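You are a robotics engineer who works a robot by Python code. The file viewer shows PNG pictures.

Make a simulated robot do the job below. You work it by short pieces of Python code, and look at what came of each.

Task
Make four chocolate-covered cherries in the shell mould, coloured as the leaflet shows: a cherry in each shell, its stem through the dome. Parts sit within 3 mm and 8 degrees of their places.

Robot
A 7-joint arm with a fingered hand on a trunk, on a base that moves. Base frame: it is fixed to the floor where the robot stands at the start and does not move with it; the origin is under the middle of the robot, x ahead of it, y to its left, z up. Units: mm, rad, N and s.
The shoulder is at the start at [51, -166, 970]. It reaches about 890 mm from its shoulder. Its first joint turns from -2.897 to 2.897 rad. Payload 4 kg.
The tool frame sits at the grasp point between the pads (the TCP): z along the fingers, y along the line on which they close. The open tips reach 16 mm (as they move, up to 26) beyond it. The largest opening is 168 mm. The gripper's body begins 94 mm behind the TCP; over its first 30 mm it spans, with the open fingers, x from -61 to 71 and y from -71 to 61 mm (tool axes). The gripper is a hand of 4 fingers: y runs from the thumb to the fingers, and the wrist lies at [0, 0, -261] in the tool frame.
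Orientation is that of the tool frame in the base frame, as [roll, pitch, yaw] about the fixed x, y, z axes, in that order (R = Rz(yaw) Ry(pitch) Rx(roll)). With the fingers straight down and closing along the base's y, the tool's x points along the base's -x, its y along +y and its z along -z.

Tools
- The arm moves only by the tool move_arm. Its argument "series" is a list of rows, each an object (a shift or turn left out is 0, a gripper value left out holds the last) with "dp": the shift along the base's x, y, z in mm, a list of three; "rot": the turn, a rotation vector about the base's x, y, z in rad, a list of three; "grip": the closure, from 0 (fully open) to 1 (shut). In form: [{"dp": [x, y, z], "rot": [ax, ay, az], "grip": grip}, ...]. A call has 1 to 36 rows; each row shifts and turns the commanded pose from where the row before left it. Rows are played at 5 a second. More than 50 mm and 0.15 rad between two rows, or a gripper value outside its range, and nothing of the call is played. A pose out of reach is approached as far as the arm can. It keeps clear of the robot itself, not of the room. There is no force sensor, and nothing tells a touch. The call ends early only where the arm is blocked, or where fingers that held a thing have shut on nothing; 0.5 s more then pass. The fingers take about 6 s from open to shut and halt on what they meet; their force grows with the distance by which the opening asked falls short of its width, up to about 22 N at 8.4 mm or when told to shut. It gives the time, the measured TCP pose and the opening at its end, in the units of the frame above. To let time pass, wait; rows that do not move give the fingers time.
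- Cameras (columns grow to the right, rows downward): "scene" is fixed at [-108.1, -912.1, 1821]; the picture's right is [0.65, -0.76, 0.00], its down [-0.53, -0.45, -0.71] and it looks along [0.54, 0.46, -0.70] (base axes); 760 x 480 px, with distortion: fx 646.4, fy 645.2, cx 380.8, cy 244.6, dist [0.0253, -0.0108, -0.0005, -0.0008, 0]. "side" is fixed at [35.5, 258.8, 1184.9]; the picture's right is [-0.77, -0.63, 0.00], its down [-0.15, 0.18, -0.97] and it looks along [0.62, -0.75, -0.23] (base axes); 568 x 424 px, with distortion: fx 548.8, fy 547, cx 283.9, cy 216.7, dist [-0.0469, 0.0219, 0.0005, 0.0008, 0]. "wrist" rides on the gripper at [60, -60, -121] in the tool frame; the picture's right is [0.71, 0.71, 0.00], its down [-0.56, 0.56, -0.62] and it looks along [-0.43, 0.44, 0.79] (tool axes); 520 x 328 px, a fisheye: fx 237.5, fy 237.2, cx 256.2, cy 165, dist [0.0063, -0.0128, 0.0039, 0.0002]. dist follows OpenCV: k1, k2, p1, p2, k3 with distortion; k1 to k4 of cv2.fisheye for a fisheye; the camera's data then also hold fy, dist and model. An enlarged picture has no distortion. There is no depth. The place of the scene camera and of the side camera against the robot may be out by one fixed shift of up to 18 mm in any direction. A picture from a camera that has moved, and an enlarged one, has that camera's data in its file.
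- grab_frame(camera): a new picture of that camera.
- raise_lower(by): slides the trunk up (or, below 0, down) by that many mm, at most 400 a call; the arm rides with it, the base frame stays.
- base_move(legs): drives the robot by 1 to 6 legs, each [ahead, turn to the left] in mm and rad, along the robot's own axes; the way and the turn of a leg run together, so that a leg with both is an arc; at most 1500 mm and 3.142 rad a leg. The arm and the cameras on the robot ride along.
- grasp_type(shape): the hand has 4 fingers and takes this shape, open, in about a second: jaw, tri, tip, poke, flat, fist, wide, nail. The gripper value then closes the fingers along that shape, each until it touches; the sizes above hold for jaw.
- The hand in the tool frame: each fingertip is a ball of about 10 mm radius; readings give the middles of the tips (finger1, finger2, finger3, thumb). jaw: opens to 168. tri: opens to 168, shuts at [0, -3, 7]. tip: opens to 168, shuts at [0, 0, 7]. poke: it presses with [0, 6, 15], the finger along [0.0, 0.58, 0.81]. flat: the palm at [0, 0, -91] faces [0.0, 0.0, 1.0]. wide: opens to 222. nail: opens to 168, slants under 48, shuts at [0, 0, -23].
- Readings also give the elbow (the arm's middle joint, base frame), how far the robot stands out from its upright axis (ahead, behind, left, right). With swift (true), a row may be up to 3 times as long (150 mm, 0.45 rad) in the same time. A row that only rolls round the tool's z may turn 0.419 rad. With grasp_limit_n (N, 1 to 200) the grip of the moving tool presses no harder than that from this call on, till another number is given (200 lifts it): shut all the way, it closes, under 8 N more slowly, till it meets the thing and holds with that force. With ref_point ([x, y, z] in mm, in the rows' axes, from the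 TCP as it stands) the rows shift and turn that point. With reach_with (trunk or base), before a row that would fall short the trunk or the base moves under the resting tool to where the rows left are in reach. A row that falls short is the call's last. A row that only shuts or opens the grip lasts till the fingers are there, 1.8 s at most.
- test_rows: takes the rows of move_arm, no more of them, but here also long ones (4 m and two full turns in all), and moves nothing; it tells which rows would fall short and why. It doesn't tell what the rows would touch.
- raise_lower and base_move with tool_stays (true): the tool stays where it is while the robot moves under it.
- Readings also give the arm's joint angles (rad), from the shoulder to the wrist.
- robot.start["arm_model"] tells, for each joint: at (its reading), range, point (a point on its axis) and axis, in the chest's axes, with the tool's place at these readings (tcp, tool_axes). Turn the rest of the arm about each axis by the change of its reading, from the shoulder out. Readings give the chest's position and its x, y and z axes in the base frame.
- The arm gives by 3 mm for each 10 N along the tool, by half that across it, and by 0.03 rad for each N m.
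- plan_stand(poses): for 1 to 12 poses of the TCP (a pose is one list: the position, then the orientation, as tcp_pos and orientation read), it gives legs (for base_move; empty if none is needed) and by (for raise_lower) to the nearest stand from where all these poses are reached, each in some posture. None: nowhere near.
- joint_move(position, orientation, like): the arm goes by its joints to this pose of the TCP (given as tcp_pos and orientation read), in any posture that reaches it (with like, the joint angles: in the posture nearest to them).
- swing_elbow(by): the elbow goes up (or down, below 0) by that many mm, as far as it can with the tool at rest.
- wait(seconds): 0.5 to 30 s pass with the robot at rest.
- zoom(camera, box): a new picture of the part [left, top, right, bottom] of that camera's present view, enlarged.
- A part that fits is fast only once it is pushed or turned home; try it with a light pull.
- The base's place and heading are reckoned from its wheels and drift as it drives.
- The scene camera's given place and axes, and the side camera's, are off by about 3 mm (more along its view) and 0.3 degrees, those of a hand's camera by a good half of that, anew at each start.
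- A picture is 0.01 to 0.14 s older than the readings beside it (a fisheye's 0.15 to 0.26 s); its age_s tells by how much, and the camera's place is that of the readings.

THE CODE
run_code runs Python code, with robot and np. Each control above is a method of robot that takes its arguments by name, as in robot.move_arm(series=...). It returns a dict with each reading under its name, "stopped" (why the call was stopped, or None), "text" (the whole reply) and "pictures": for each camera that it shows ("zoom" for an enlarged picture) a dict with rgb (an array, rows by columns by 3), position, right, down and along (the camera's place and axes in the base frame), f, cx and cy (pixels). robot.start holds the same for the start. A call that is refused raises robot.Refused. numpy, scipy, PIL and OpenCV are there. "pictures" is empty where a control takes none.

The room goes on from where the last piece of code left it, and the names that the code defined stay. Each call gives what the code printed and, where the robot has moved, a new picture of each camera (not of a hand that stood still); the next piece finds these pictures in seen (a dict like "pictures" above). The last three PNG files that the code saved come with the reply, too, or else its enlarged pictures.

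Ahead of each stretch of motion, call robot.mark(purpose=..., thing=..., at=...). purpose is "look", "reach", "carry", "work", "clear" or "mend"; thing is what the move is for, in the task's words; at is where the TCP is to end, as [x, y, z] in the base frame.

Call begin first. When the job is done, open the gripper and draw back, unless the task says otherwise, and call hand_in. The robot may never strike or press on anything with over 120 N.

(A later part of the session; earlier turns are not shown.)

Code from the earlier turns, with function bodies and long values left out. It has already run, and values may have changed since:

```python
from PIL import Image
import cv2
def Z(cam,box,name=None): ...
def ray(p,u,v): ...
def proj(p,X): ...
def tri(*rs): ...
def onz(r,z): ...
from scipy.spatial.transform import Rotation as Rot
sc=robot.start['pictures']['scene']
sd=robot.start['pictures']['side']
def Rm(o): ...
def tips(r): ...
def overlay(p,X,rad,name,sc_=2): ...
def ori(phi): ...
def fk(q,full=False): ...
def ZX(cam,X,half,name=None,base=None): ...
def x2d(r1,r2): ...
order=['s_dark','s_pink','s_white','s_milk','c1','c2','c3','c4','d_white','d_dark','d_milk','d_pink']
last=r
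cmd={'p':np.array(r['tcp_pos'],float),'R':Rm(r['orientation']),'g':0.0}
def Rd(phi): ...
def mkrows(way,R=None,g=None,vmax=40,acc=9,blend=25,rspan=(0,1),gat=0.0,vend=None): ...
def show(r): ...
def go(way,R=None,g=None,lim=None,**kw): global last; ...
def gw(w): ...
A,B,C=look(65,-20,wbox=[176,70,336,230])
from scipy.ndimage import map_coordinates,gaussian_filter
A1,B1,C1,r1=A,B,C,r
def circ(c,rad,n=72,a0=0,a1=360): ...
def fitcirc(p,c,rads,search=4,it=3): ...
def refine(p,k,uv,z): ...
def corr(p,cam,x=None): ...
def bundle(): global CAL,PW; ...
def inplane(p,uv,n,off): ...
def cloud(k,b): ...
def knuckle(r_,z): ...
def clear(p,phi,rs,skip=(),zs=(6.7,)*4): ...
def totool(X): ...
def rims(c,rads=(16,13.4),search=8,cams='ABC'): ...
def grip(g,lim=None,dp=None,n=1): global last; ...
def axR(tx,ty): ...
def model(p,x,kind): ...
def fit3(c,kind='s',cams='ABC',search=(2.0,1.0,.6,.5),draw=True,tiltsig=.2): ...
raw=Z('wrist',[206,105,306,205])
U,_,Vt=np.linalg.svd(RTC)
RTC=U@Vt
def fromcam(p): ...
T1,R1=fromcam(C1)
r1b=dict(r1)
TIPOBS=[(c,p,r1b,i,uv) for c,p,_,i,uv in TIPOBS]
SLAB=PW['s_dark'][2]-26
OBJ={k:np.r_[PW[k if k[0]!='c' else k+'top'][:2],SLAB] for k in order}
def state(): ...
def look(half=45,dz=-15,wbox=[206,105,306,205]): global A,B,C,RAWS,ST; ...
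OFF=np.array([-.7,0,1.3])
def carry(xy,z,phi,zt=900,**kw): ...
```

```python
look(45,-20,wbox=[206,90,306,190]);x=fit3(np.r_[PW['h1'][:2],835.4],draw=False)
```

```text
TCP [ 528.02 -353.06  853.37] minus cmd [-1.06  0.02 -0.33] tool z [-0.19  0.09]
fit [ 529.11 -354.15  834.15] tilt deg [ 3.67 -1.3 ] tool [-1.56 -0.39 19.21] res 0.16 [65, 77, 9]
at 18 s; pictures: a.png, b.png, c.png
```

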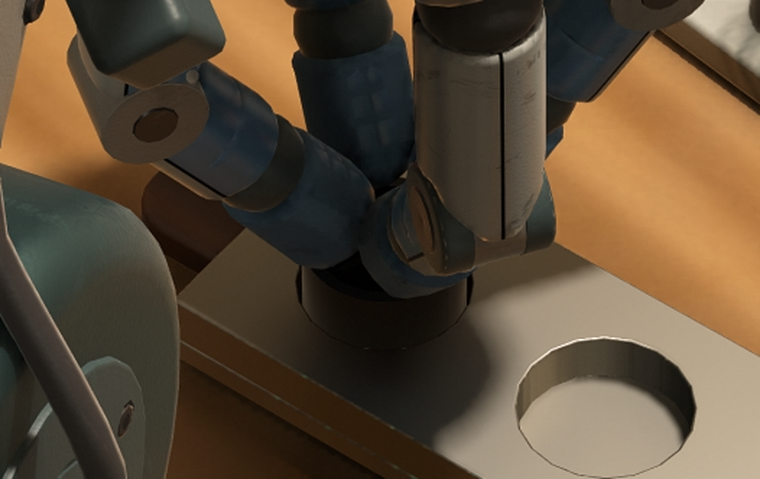

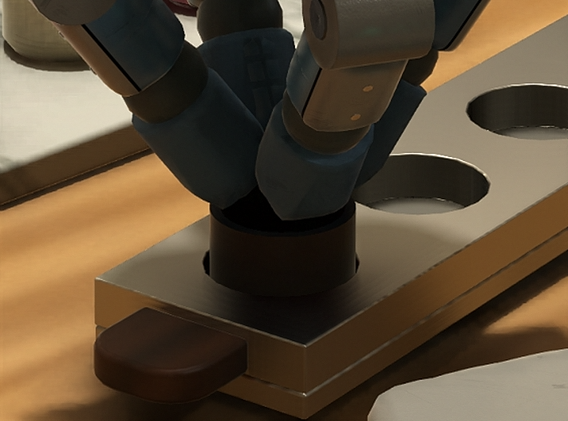

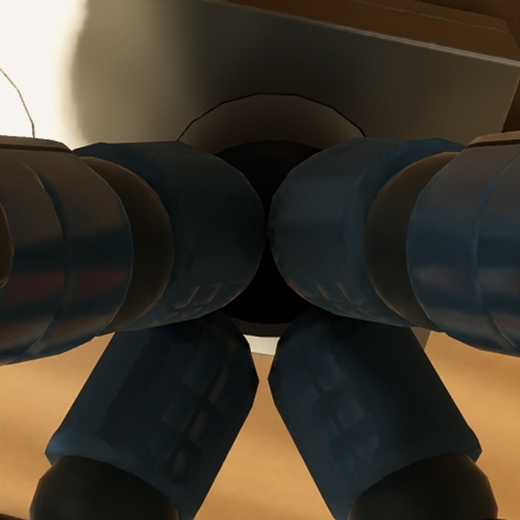

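```python
cmd['p']=ST[0].copy();cmd['R']=ST[1].copy()
OBJ['s_dark']=np.r_[PW['h1'][:2],809]
for i,k in list(enumerate(order[:4]))[1:]:
    print(k,[(phi,)+clear(np.r_[PW[k][:2],834.5],phi,[30.5]*4,order[:i+1]) for phi in range(-85,-10,5)])
```

```text
s_pink [(-85, 12.2, 'c2'), (-80, 9.3, 'c1'), (-75, 5.2, 'c1'), (-70, 2.4, 'c1'), (-65, 1.5, 'c1'), (-60, 2.7, 'c1'), (-55, 1.7, 's_white'), (-50, 0.8, 's_white'), (-45, 0.5, 's_white'), (-40, 0.9, 's_white'), (-35, 1.9, 's_white'), (-30, 3.5, 's_white'), (-25, 2.7, 'c2'), (-20, -0.6, 'c2'), (-15, -1.8, 'c2')]
s_white [(-85, -3.5, 'd_pink'), (-80, -1.8, 'd_pink'), (-75, -3.0, 'c2'), (-70, -4.1, 'c2'), (-65, -2.3, 'c2'), (-60, 1.5, 'c2'), (-55, 6.2, 'c2'), (-50, 8.4, 'd_pink'), (-45, 6.0, 'd_pink'), (-40, 3.7, 'd_pink'), (-35, 1.6, 'd_pink'), (-30, -0.3, 'd_pink'), (-25, -2.1, 'd_pink'), (-20, -3.6, 'd_pink'), (-15, -4.5, 'd_pink')]
s_milk [(-85, 11.4, 'd_white'), (-80, 13.8, 'd_white'), (-75, 16.2, 'd_white'), (-70, 15.4, 'd_white'), (-65, 13.0, 'd_white'), (-60, 8.4, 'c4'), (-55, 3.3, 'c4'), (-50, -1.8, 'c4'), (-45, -6.7, 'c4'), (-40, -10.4, 'c4'), (-35, -9.9, 'c3'), (-30, -8.8, 'c3'), (-25, -4.3, 'c3'), (-20, 0.7, 'c3'), (-15, 3.9, 'd_white')]
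at 18 s; pictures: none, as the robot has not moved
```

```python
OFF=np.array([0.2,0,1.5])
robot.mark(purpose='reach',thing='pink shell',at=[*PW['s_pink'][:2],834.5])
carry(PW['s_pink'][:2],834.5,-86,g=gw(44),lim=3)
look();x=fit3(PW['s_pink'],draw=False)
def check(c,kind='s',half=35,draw=False):
    global D,E
    D=corr(ZX('scene',np.array(c)[:3]+[14,-1,0],half,None,sc),'scene');E=corr(ZX('side',np.array(c)[:3]+[14,-1,0],half,None,sd),'side')
    return fit3(c,kind,'DE',draw=draw)
check(np.r_[PW['h1'][:2],835]);
```

```text
t 21.6 tcp [714.1, -387.5, 832.2] cmd [ 712.94 -386.97  833.  ] ori [3.14, -0.002, 1.647] w 43.0 stopped None
 tips [[30.6, -0.4, 7.0], [-0.4, 31.0, 7.7], [-31.1, -0.7, 6.8], [0.1, -30.8, 7.4]] 
 q [0.009, -0.857, 0.531, 1.768, -0.003, 0.841, -0.026] chest [156.6, -243.6, 1049.5]
TCP [ 714.52 -387.37  835.53] minus cmd [ 1.58 -0.4   2.53] tool z [0.1  0.09]
fit [ 713.02 -386.97  836.88] tilt deg [ 0.45 -0.14] tool [ 0.51 -1.47 -1.35] res 0.08 [166, 151, 53]
fit [ 528.04 -353.26  834.52] tilt deg [0.66 0.06] tool [  47.93 -183.41    0.74] res 0.11 [170, 168]
at 22 s; pictures: scene, wrist, side, a.png, b.png, c.png
```

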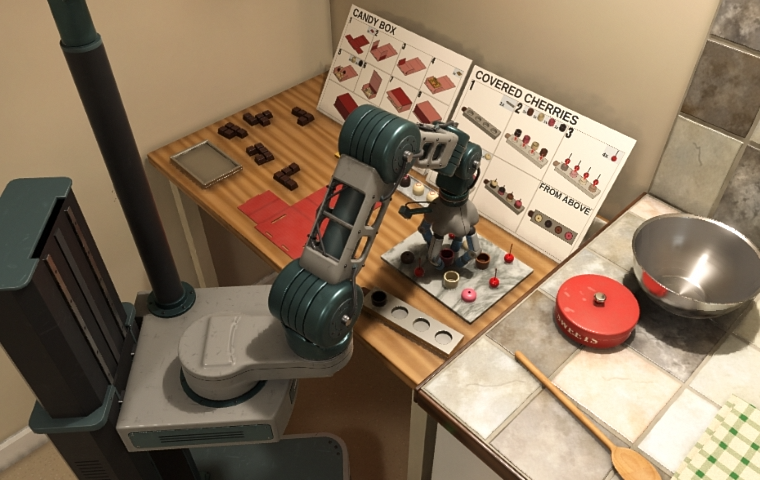

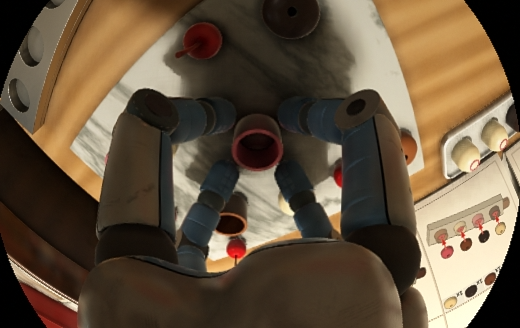

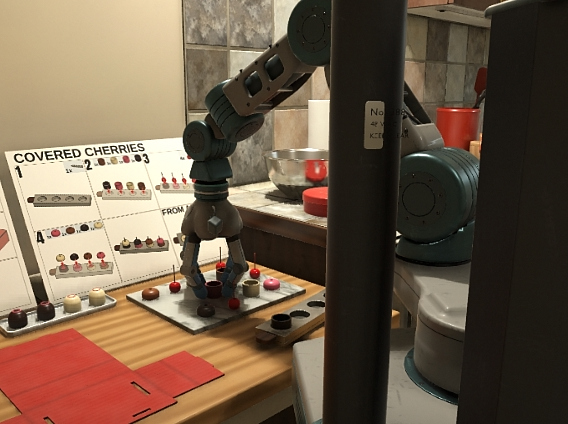

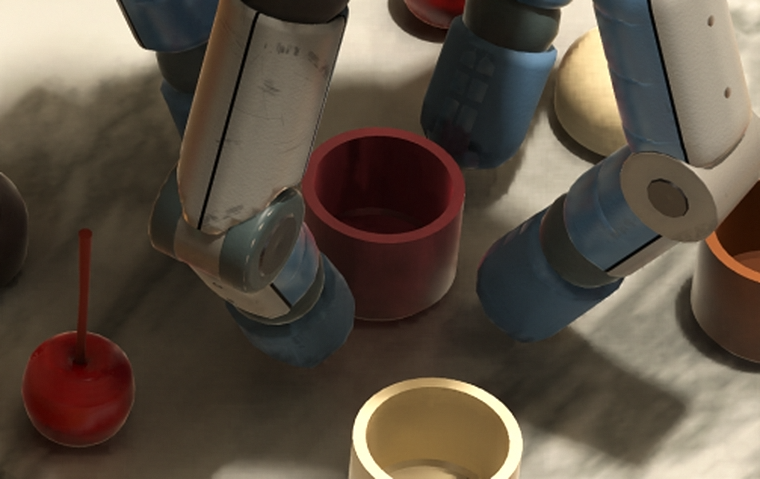

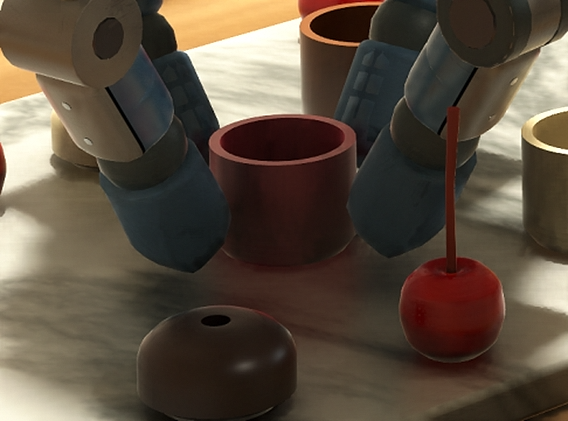

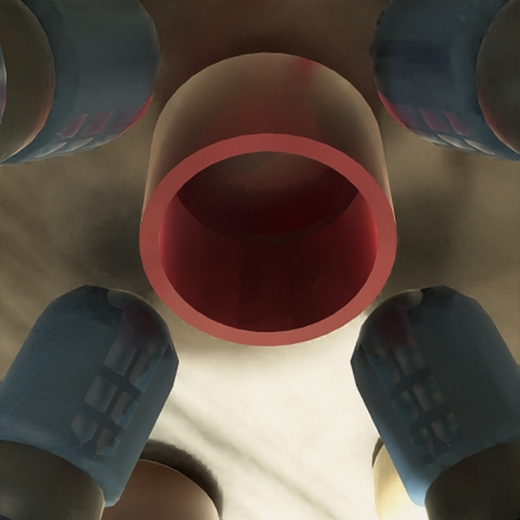

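```python
def both(c,kind='s',cams='AB',draw=False,sr=(3.5,2,1,.6,.5)):
    xw=fit3(c,kind,cams,draw=draw);xc=fit3(xw[:3]+ST[0]-cmd['p']-OFF,kind,'C',search=sr,draw=draw)
    t=xw[:3]-(xc[:3]-ST[0]);print('true TCP',t,'minus cmd',t-cmd['p']);return xw,xc,t
xw,xc,t=both(PW['s_pink'],draw=True,sr=(1.5,1,.6,.5))
```

```text
fit [ 713.   -386.98  836.88] tilt deg [ 0.47 -0.12] tool [ 0.5  -1.48 -1.36] res 0.08 [164, 151]
fit [ 714.58 -386.52  839.07] tilt deg [ 1.25 -1.07] tool [ 0.85  0.13 -3.54] res 0.08 [106]
true TCP [ 712.94 -387.83  833.34] minus cmd [ 0.   -0.86  0.34]
at 22 s; pictures: a.png, b.png, c.png
```

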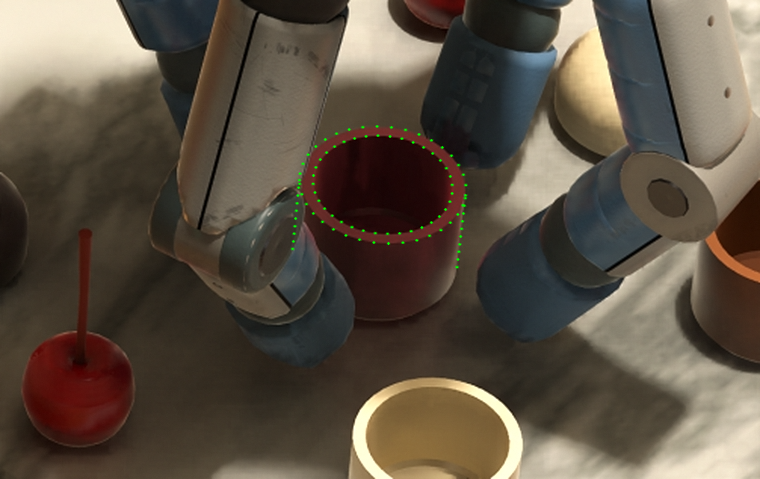

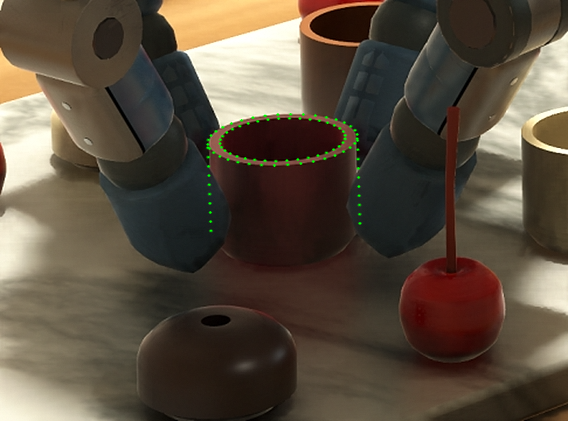

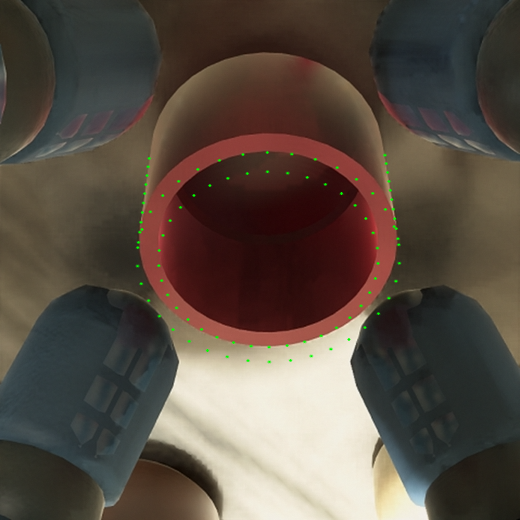

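```python
def coarse(p,c,kind='s',mm=5):
    x=np.r_[c[:3],0,0];im=gaussian_filter(p['rgb'].astype(float)**.6,(1.3,1.3,0));gy,gx=np.gradient(im,axis=(0,1))
    m=cv2.dilate((gaussian_filter(p['rgb'][...,2].astype(float)-p['rgb'][...,0],1.5)>3).astype(np.uint8),np.ones((7,7)))==0
    k=((x[:3]-p['position'])@p['along'])/p['f'];uv,nr=model(p,x,kind);n=int(mm/k);h,w=m.shape
    S=np.stack(np.meshgrid(np.arange(-n,n+1),np.arange(-n,n+1)),-1).reshape(-1,2)
    Q=np.round(uv[None]+S[:,None]).astype(int);u=Q[...,0].clip(0,w-1);v=Q[...,1].clip(0,h-1)
    G=np.linalg.norm(gx[v,u]*nr[None,:,0,None]+gy[v,u]*nr[None,:,1,None],axis=2)*m[v,u]
    s=S[np.sqrt(G.clip(0,1.5)).sum(1).argmax()]
    return proj(p,x[:3])[0]+s
def both(c,kind='s',cams='AB',draw=False,tz=None):
    rs=[ray(globals()[n],*coarse(globals()[n],c,kind,4)) for n in cams]
    c0=tri(*rs)[0] if len(rs)>1 else onz(rs[0],c[2])
    xw=fit3(c0,kind,cams,search=(1.2,.8,.6,.5),draw=draw);c1=xw[:3]+ST[0]-cmd['p']-OFF
    xc=fit3(onz(ray(C,*coarse(C,c1,kind,4)),c1[2]),kind,'C',search=(1.,.8,.5,.5),draw=draw)
    t=xw[:3]-(xc[:3]-ST[0]);print('true TCP',t,'minus cmd',t-cmd['p']);return xw,xc,t
xw,xc,t=both(PW['s_pink'])
```

```text
fit [ 713.01 -386.98  836.88] tilt deg [ 0.48 -0.12] tool [ 0.5  -1.48 -1.36] res 0.07 [165, 151]
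fit [ 714.23 -386.22  835.93] tilt deg [-0.32  0.31] tool [ 1.17 -0.2  -0.41] res 0.09 [181]
true TCP [ 713.29 -388.13  836.47] minus cmd [ 0.36 -1.16  3.47]
at 22 s; pictures: none, as the robot has not moved
```

```python
grip(gw(26),3,dp=np.array([-.5,.8,-.5]),n=3)
OFF=np.array([.8,-.6,2.5])
look();xw,xc,t=both(PW['s_pink'])
```

```text
t 22.6 tcp [713.9, -386.3, 832.7] cmd [ 712.44 -386.17  832.5 ] ori [3.14, -0.003, 1.64] w 30.2 stopped None
 tips [[22.6, 0.1, 6.4], [0.7, 23.6, 5.7], [-24.5, -0.7, 5.9], [-0.4, -23.5, 5.8]] 
 q [0.009, -0.859, 0.529, 1.775, -0.003, 0.838, -0.017] chest [156.7, -243.6, 1049.5]
TCP [ 713.14 -387.13  833.44] minus cmd [ 0.71 -0.96  0.94] tool z [0.04 0.21]
fit [ 712.74 -388.11  837.31] tilt deg [0.78 0.3 ] tool [-0.93 -0.47 -3.87] res 0.07 [149, 106]
fit [ 713.95 -388.2   835.38] tilt deg [ 0.1  -0.06] tool [-1.11  0.74 -1.94] res 0.09 [164]
true TCP [ 711.93 -387.05  835.37] minus cmd [-0.51 -0.88  2.87]
at 23 s; pictures: scene, wrist, side, a.png, b.png, c.png
```

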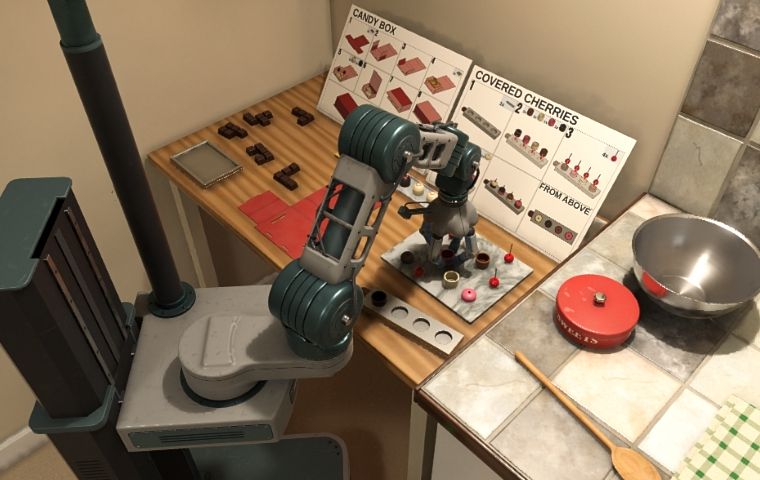

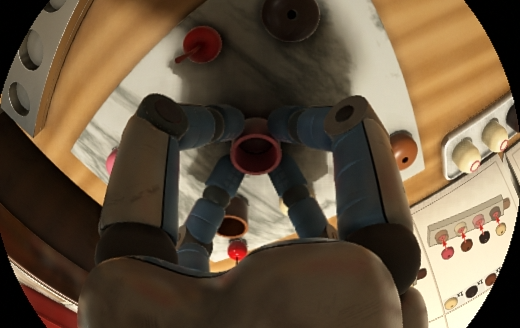

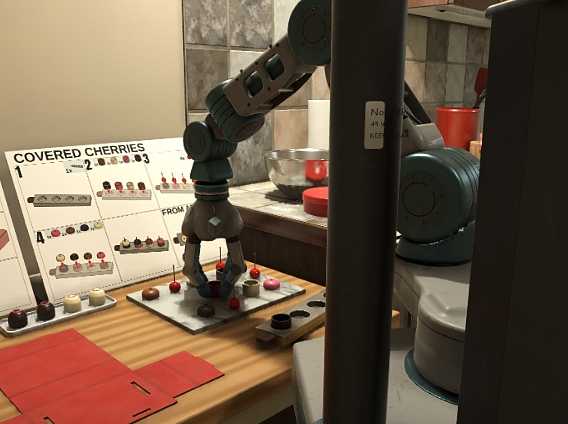

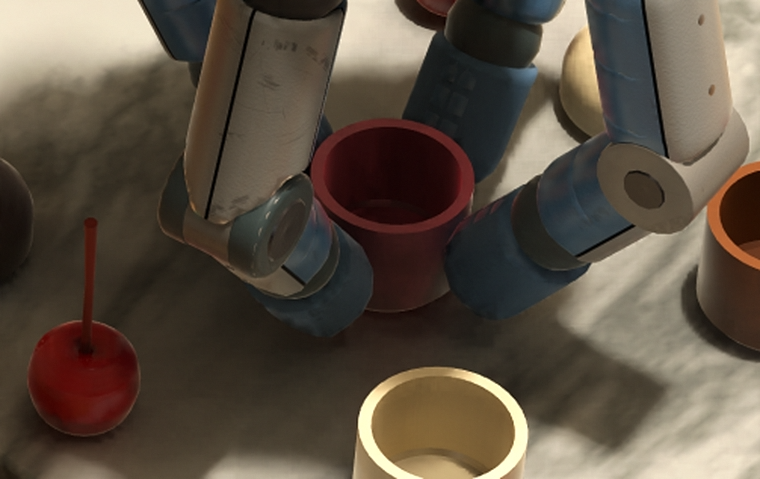

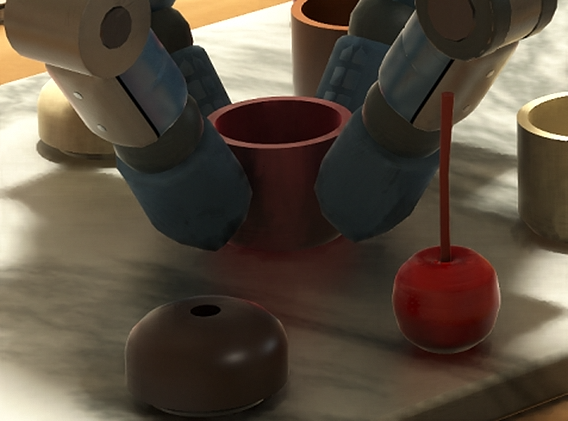

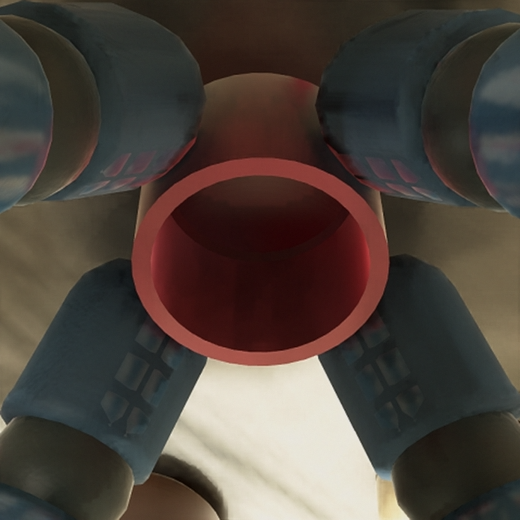

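```python
inh=totool(xc[:3]);OFF=np.array([0,-.3,1.5])
e=np.r_[PW['h2'][:2],852]-Rd(-45)@inh
robot.mark(purpose='carry',thing='pink shell',at=[e[0],e[1],839.5])
carry(e[:2],e[2],-45)
look();xw,xc,t=both(np.r_[PW['h2'][:2],852]);print(PW['h2'])
```

```text
t 25.7 tcp [531.1, -405.0, 847.1] cmd [ 530.25 -404.19  848.56] ori [3.137, -0.005, 2.353] w 30.1 stopped None
 tips [[22.0, 0.1, 5.9], [0.7, 23.6, 5.7], [-24.5, -0.7, 5.9], [0.0, -22.9, 5.7]] 
 q [0.29, -1.199, 0.058, 2.414, -0.005, 0.668, -0.67] chest [156.5, -243.7, 1049.5]
TCP [ 531.42 -404.23  847.91] minus cmd [ 1.17 -0.04 -0.65] tool z [-0.06  0.28]
fit [ 531.75 -406.16  851.45] tilt deg [ 1.74 -0.38] tool [-1.58 -1.12 -3.56] res 0.08 [72, 82]
fit [ 532.85 -404.58  849.9 ] tilt deg [ 0.37 -0.6 ] tool [-1.24  0.77 -1.99] res 0.09 [166]
true TCP [ 530.32 -405.82  849.46] minus cmd [ 0.07 -1.62  0.9 ]
[ 531.56 -404.75  821.44]
at 26 s; pictures: scene, wrist, side, a.png, b.png, c.png
```

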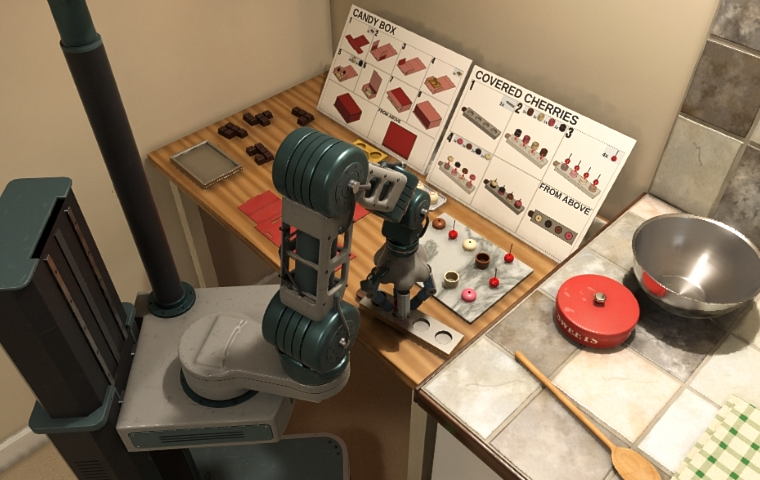

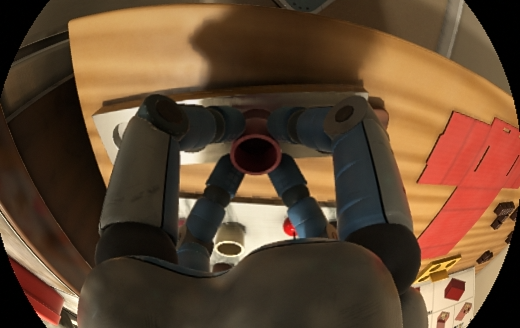

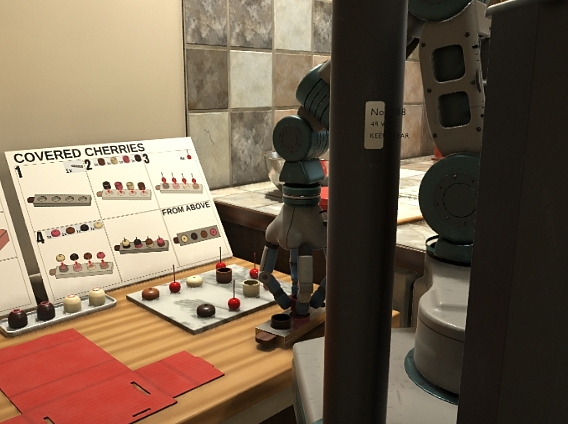

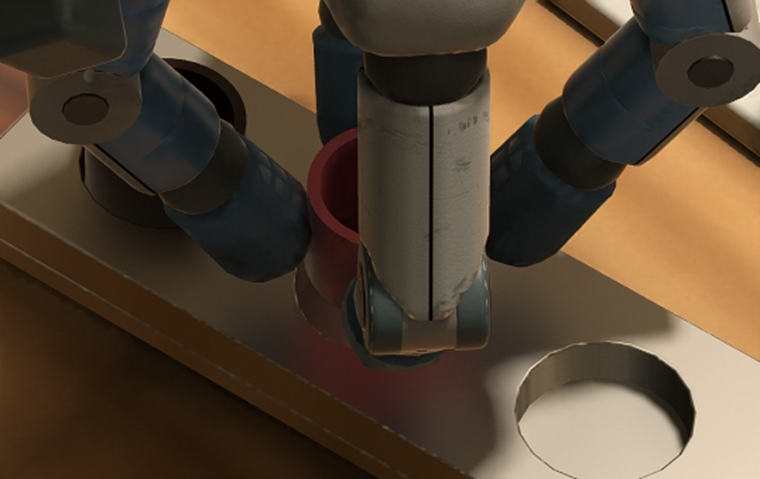

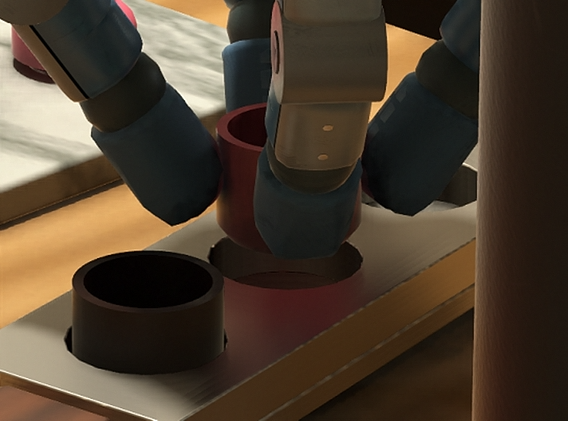

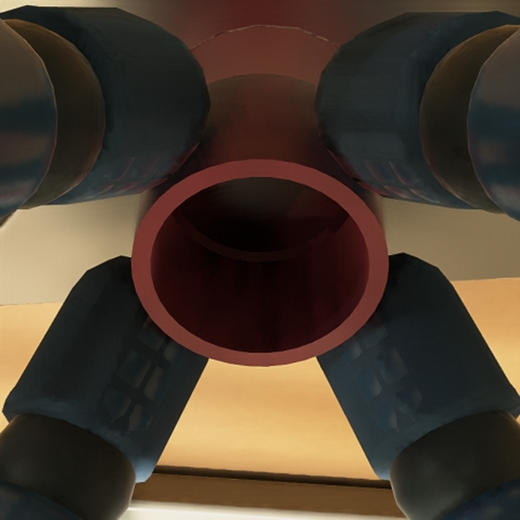

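```python
d=np.r_[PW['h2'][:2]-xw[:2],0]
go([cmd['p']+d+[0,0,-2],cmd['p']+d+[0,0,-10.7]],vmax=4,acc=3,blend=1)
robot.mark(purpose='clear',thing='pink shell',at=cmd['p'].tolist())
grip(gw(44))
look();xw=fit3(np.r_[PW['h2'][:2],834.5],cams='AB',draw=False)
```

```text
t 27.0 tcp [530.6, -401.8, 836.3] cmd [ 530.07 -402.79  837.86] ori [3.137, -0.003, 2.353] w 30.1 stopped None
 tips [[22.0, 0.1, 5.9], [0.7, 23.6, 5.7], [-24.5, -0.7, 5.9], [0.0, -22.9, 5.7]] 
 q [0.358, -1.295, 0.124, 2.375, -0.003, 0.641, -0.646] chest [156.5, -243.8, 1049.7]
t 28.0 tcp [530.8, -401.5, 836.3] cmd [ 530.07 -402.79  837.86] ori [3.137, -0.003, 2.353] w 44.3 stopped None
 tips [[30.1, -0.5, 6.4], [0.2, 30.4, 6.1], [-31.4, -0.2, 5.9], [0.7, -30.4, 5.8]] 
 q [0.36, -1.293, 0.124, 2.375, -0.003, 0.641, -0.646] chest [156.5, -243.6, 1049.7]
TCP [ 531.62 -402.11  837.11] minus cmd [ 1.55  0.68 -0.75] tool z [0.08 0.24]
fit [ 532.17 -404.64  834.41] tilt deg [ 0.05 -0.51] tool [-2.19 -1.39  2.69] res 0.09 [72, 90]
at 28 s; pictures: scene, wrist, side, a.png, b.png, c.png
```

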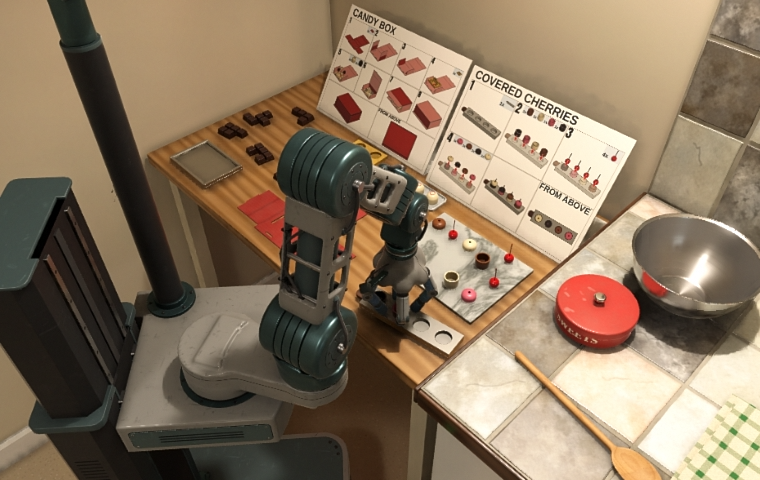

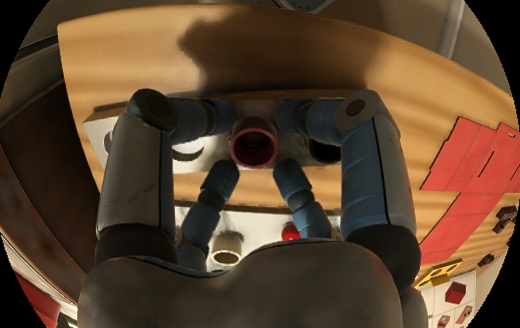

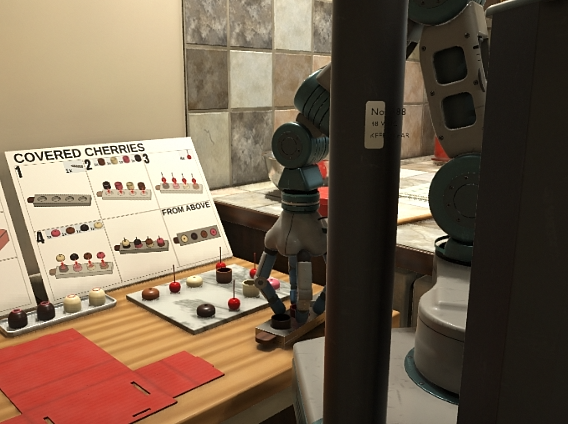

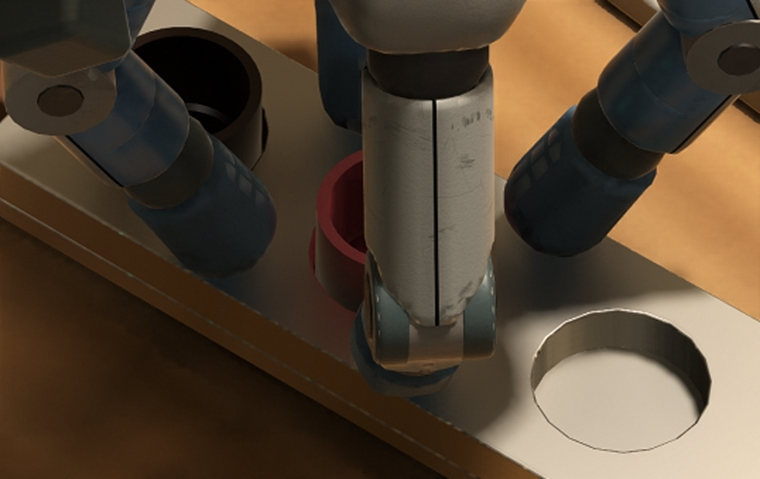

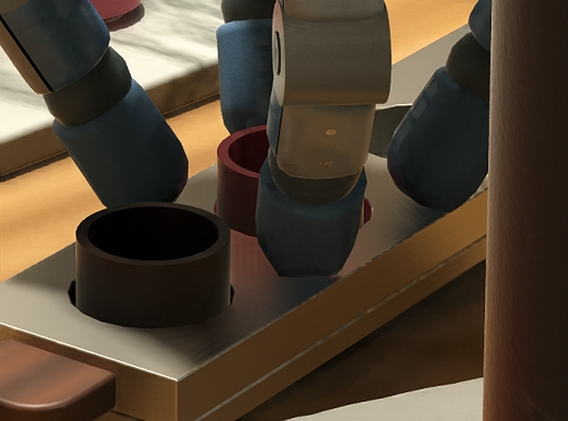

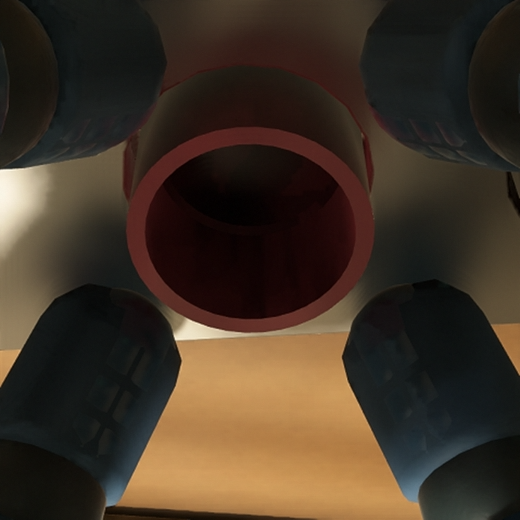

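```python
OBJ['s_pink']=np.r_[PW['h2'][:2],808.5]
OFF=np.array([.3,-.9,2.2])
robot.mark(purpose='reach',thing='white shell',at=[*PW['s_white'][:2],835])
carry(PW['s_white'][:2],835,-51,zt=895)
look();xw,xc,t=both(PW['s_white'])
```

```text
t 30.9 tcp [665.5, -434.6, 832.9] cmd [ 665.31 -433.2   832.8 ] ori [-3.137, -0.001, 2.257] w 44.9 stopped None
 tips [[32.1, 0.9, 7.8], [0.2, 30.4, 6.1], [-31.4, -0.2, 5.9], [0.7, -30.4, 5.8]] 
 q [0.199, -0.984, 0.463, 1.885, 0.003, 0.798, -0.705] chest [156.6, -243.6, 1049.7]
TCP [ 666.05 -434.57  833.09] minus cmd [ 0.74 -1.36  0.29] tool z [-0.23 -0.16]
fit [ 665.86 -434.22  836.52] tilt deg [0.4  0.52] tool [ 0.39  0.05 -3.43] res 0.08 [86, 92]
fit [ 666.14 -433.88  831.62] tilt deg [-0.43  0.05] tool [0.47 0.51 1.46] res 0.07 [181]
true TCP [ 665.77 -434.91  837.98] minus cmd [ 0.46 -1.71  5.18]
at 31 s; pictures: scene, wrist, side, a.png, b.png, c.png
```

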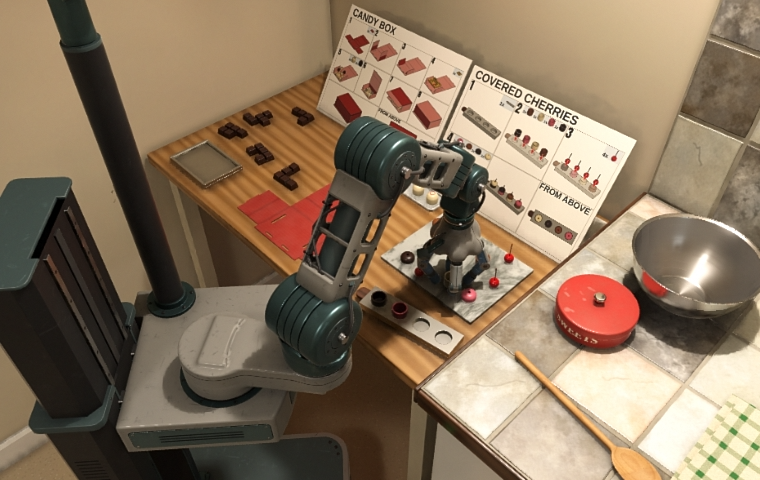

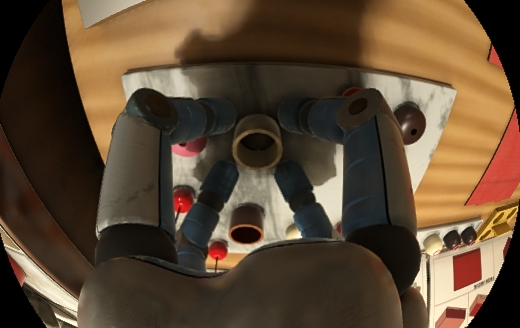

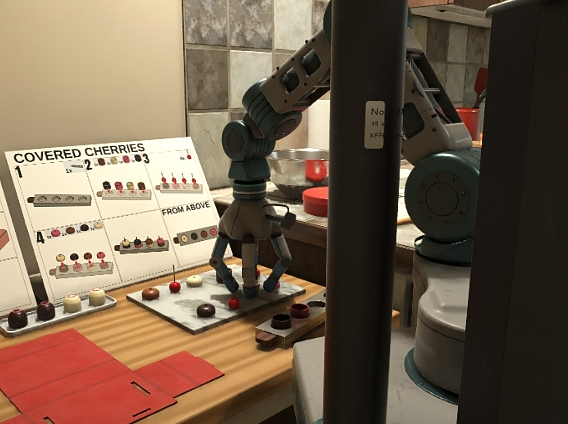

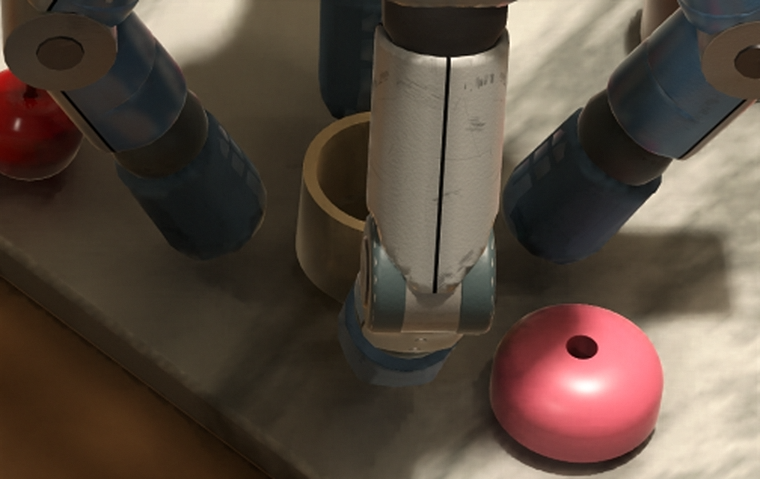

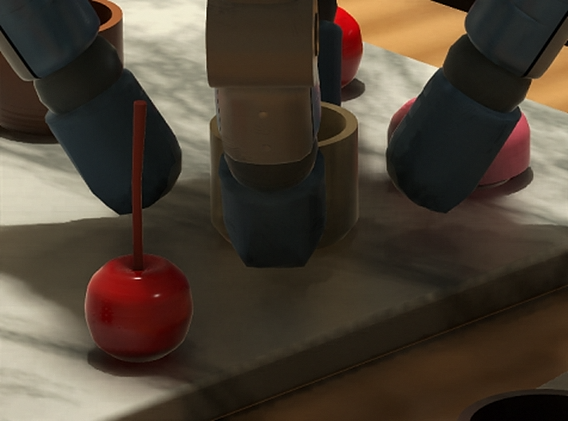

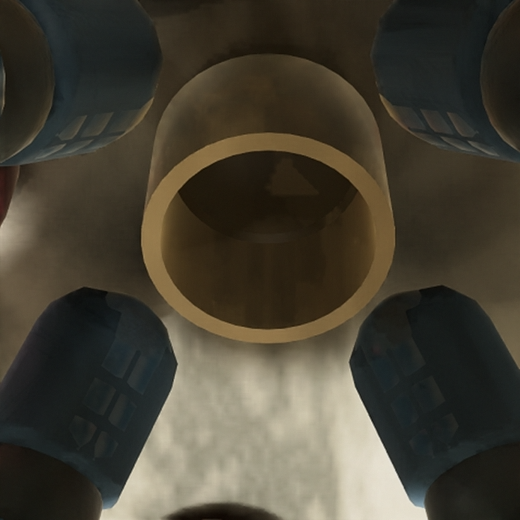

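```python
grip(gw(26),3,dp=np.array([-.3,.5,-.7]),n=3)
look();xw,xc,t=both(PW['s_white'])
assert last['width']>26 and np.abs(xc[3:]).max()<.08
rel=xw[:3]-cmd['p'];print('rel',rel)
e=np.r_[PW['h3'][:2],852]-rel
robot.mark(purpose='carry',thing='white shell',at=[e[0],e[1],838])
carry(e[:2]+OFF[:2],e[2]+OFF[2]+1,-45,zt=895)
look();xw,xc,t=both(np.r_[PW['h3'][:2],852]);print(PW['h3'])
```

```text
t 32.5 tcp [665.9, -432.7, 831.3] cmd [ 665.01 -432.7   832.1 ] ori [-3.137, -0.001, 2.257] w 29.8 stopped None
 tips [[23.5, 0.3, 5.9], [-0.3, 23.0, 6.4], [-23.7, 0.2, 7.0], [-0.3, -23.9, 5.7]] 
 q [0.199, -0.986, 0.463, 1.89, 0.003, 0.792, -0.702] chest [156.6, -243.6, 1049.7]
TCP [ 666.37 -433.24  832.3 ] minus cmd [ 1.36 -0.54  0.2 ] tool z [-0.03 -0.22]
fit [ 665.49 -434.3   837.1 ] tilt deg [ 0.44 -0.61] tool [-0.28 -1.37 -4.8 ] res 0.09 [80, 98]
fit [ 667.29 -433.65  835.1 ] tilt deg [-0.55 -0.24] tool [-0.91  0.44 -2.8 ] res 0.09 [164]
true TCP [ 664.57 -433.89  834.3 ] minus cmd [-0.44 -1.19  2.2 ]
rel [ 0.48 -1.6   5.  ]
t 35.3 tcp [534.5, -455.1, 847.7] cmd [ 534.22 -454.87  848.  ] ori [-3.141, 0.0, 2.352] w 29.7 stopped None
 tips [[23.5, 0.3, 5.9], [-0.3, 23.0, 6.4], [-23.7, 0.2, 7.0], [0.2, -23.4, 5.4]] 
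 q [0.401, -1.152, 0.117, 2.332, 0.0, 0.693, -0.833] chest [156.6, -243.7, 1049.7]
TCP [ 534.63 -456.82  848.76] minus cmd [ 0.42 -1.94  0.75] tool z [0.04 0.02]
fit [ 534.89 -457.11  853.64] tilt deg [-0.39  1.14] tool [-0.39 -0.02 -4.88] res 0.12 [89, 87]
fit [ 535.6  -457.14  851.52] tilt deg [-0.46 -0.5 ] tool [-0.92  0.46 -2.76] res 0.09 [164]
true TCP [ 533.92 -456.78  850.88] minus cmd [-0.3  -1.91  2.88]
[ 534.69 -456.48  821.44]
at 35 s; pictures: scene, wrist, side, a.png, b.png, c.png
```

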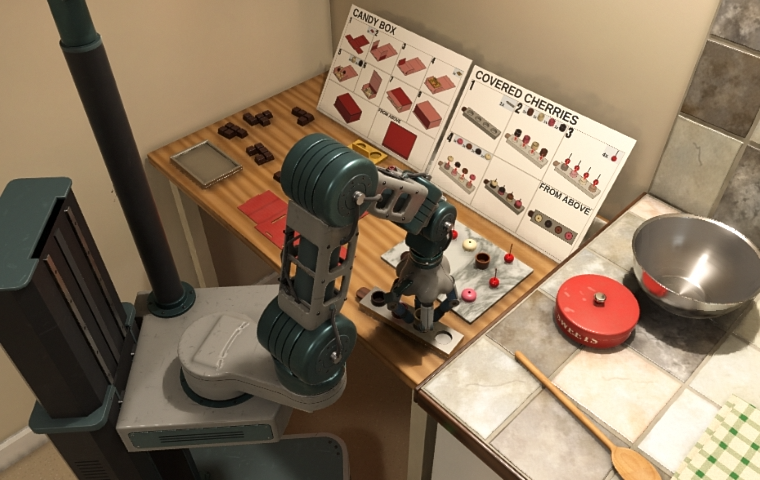

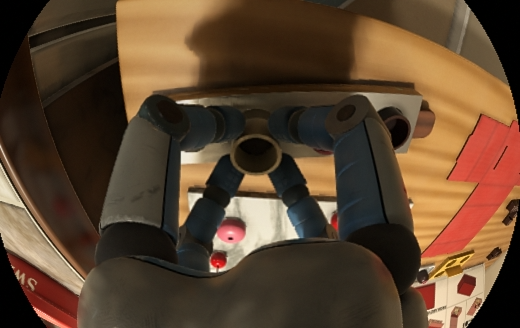

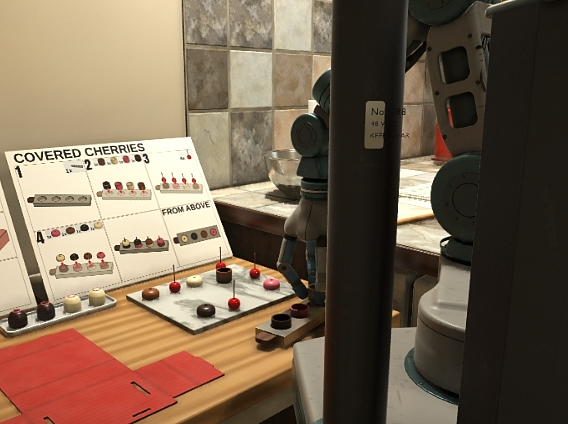

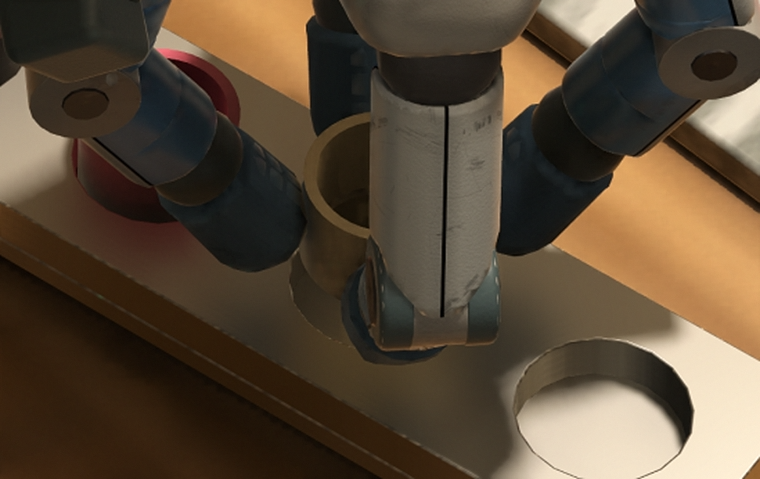

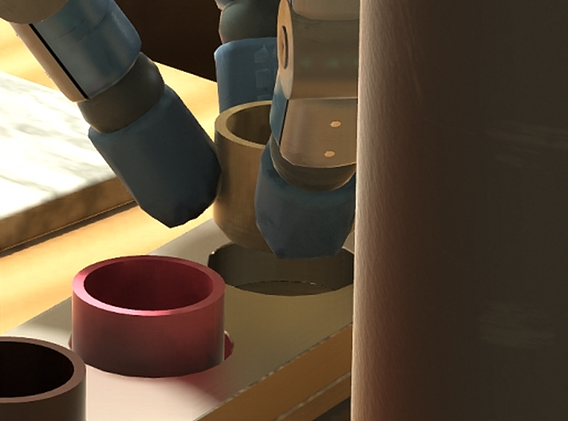

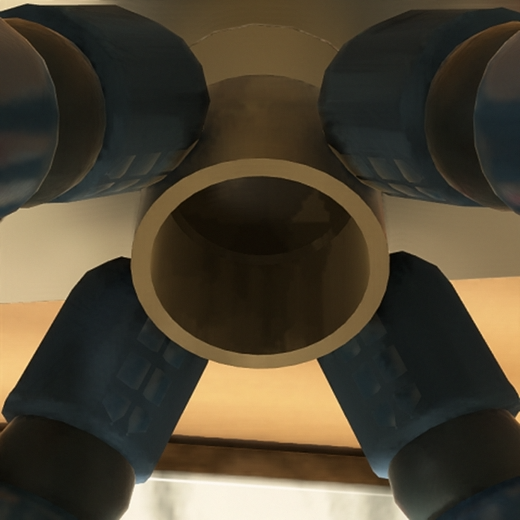

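```python
d=np.r_[PW['h3'][:2]-xw[:2],0]*.7
go([cmd['p']+d+[0,0,-3],cmd['p']+d+[0,0,-12]],vmax=4,acc=3,blend=1)
robot.mark(purpose='clear',thing='white shell',at=cmd['p'].tolist())
grip(gw(44))
look();xw=fit3(np.r_[PW['h3'][:2],834.5],cams='AB',draw=False)
assert abs(xw[2]-834.5)<1.5
OBJ['s_white']=np.r_[PW['h3'][:2],808.5]
OFF=np.array([.3,-1.3,2.7])
robot.mark(purpose='reach',thing='milk shell',at=[*PW['s_milk'][:2],835])
carry(PW['s_milk'][:2],835,-72,zt=897)
look();xw,xc,t=both(PW['s_milk']);check(np.r_[PW['h3'][:2],834.5]);
```

```text
t 36.3 tcp [534.9, -456.7, 836.3] cmd [ 534.08 -454.43  836.  ] ori [-3.141, 0.0, 2.352] w 29.8 stopped None
 tips [[23.5, 0.3, 5.9], [0.0, 22.9, 5.8], [-23.7, 0.2, 7.0], [0.3, -24.1, 6.0]] 
 q [0.4, -1.148, 0.148, 2.342, 0.0, 0.651, -0.833] chest [156.5, -243.6, 1049.8]
t 37.6 tcp [534.5, -456.1, 836.0] cmd [ 534.08 -454.43  836.  ] ori [-3.141, 0.0, 2.352] w 49.3 stopped None
 tips [[28.3, -0.1, 6.0], [0.4, 33.4, 5.7], [-29.1, -0.4, 6.0], [-0.5, -32.5, 5.8]] 
 q [0.4, -1.15, 0.15, 2.342, 0.0, 0.649, -0.833] chest [156.6, -243.6, 1049.7]
TCP [ 533.86 -456.47  836.91] minus cmd [-0.23 -2.04  0.9 ] tool z [0.   0.04]
fit [ 534.6  -457.03  834.62] tilt deg [0.73 0.02] tool [-0.92  0.13  2.29] res 0.08 [84, 92]
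t 41.1 tcp [755.7, -450.9, 832.1] cmd [ 752.96 -451.23  832.3 ] ori [3.137, 0.0, 1.889] w 45.0 stopped None
 tips [[30.9, 0.1, 7.4], [-0.1, 31.2, 7.3], [-30.8, -0.4, 7.5], [0.6, -32.0, 6.5]] 
 q [0.044, -0.754, 0.681, 1.511, -0.003, 0.948, -0.408] chest [156.7, -243.6, 1049.4]
TCP [ 754.55 -451.84  833.47] minus cmd [ 1.59 -0.61  1.17] tool z [0.06 0.17]
fit [ 753.27 -452.5   836.91] tilt deg [ 0.12 -0.32] tool [-0.21 -1.41 -3.44] res 0.06 [84, 117]
fit [ 755.17 -452.72  834.73] tilt deg [-0.29  0.12] tool [-1.02  0.32 -1.26] res 0.09 [181]
true TCP [ 752.65 -451.63  835.65] minus cmd [-0.31 -0.4   3.35]
fit [ 534.49 -456.89  834.61] tilt deg [ 0.4  -0.01] tool [  64.4  -210.49   -1.38] res 0.08 [174, 170]
at 41 s; pictures: scene, wrist, side, a.png, b.png, c.png
```

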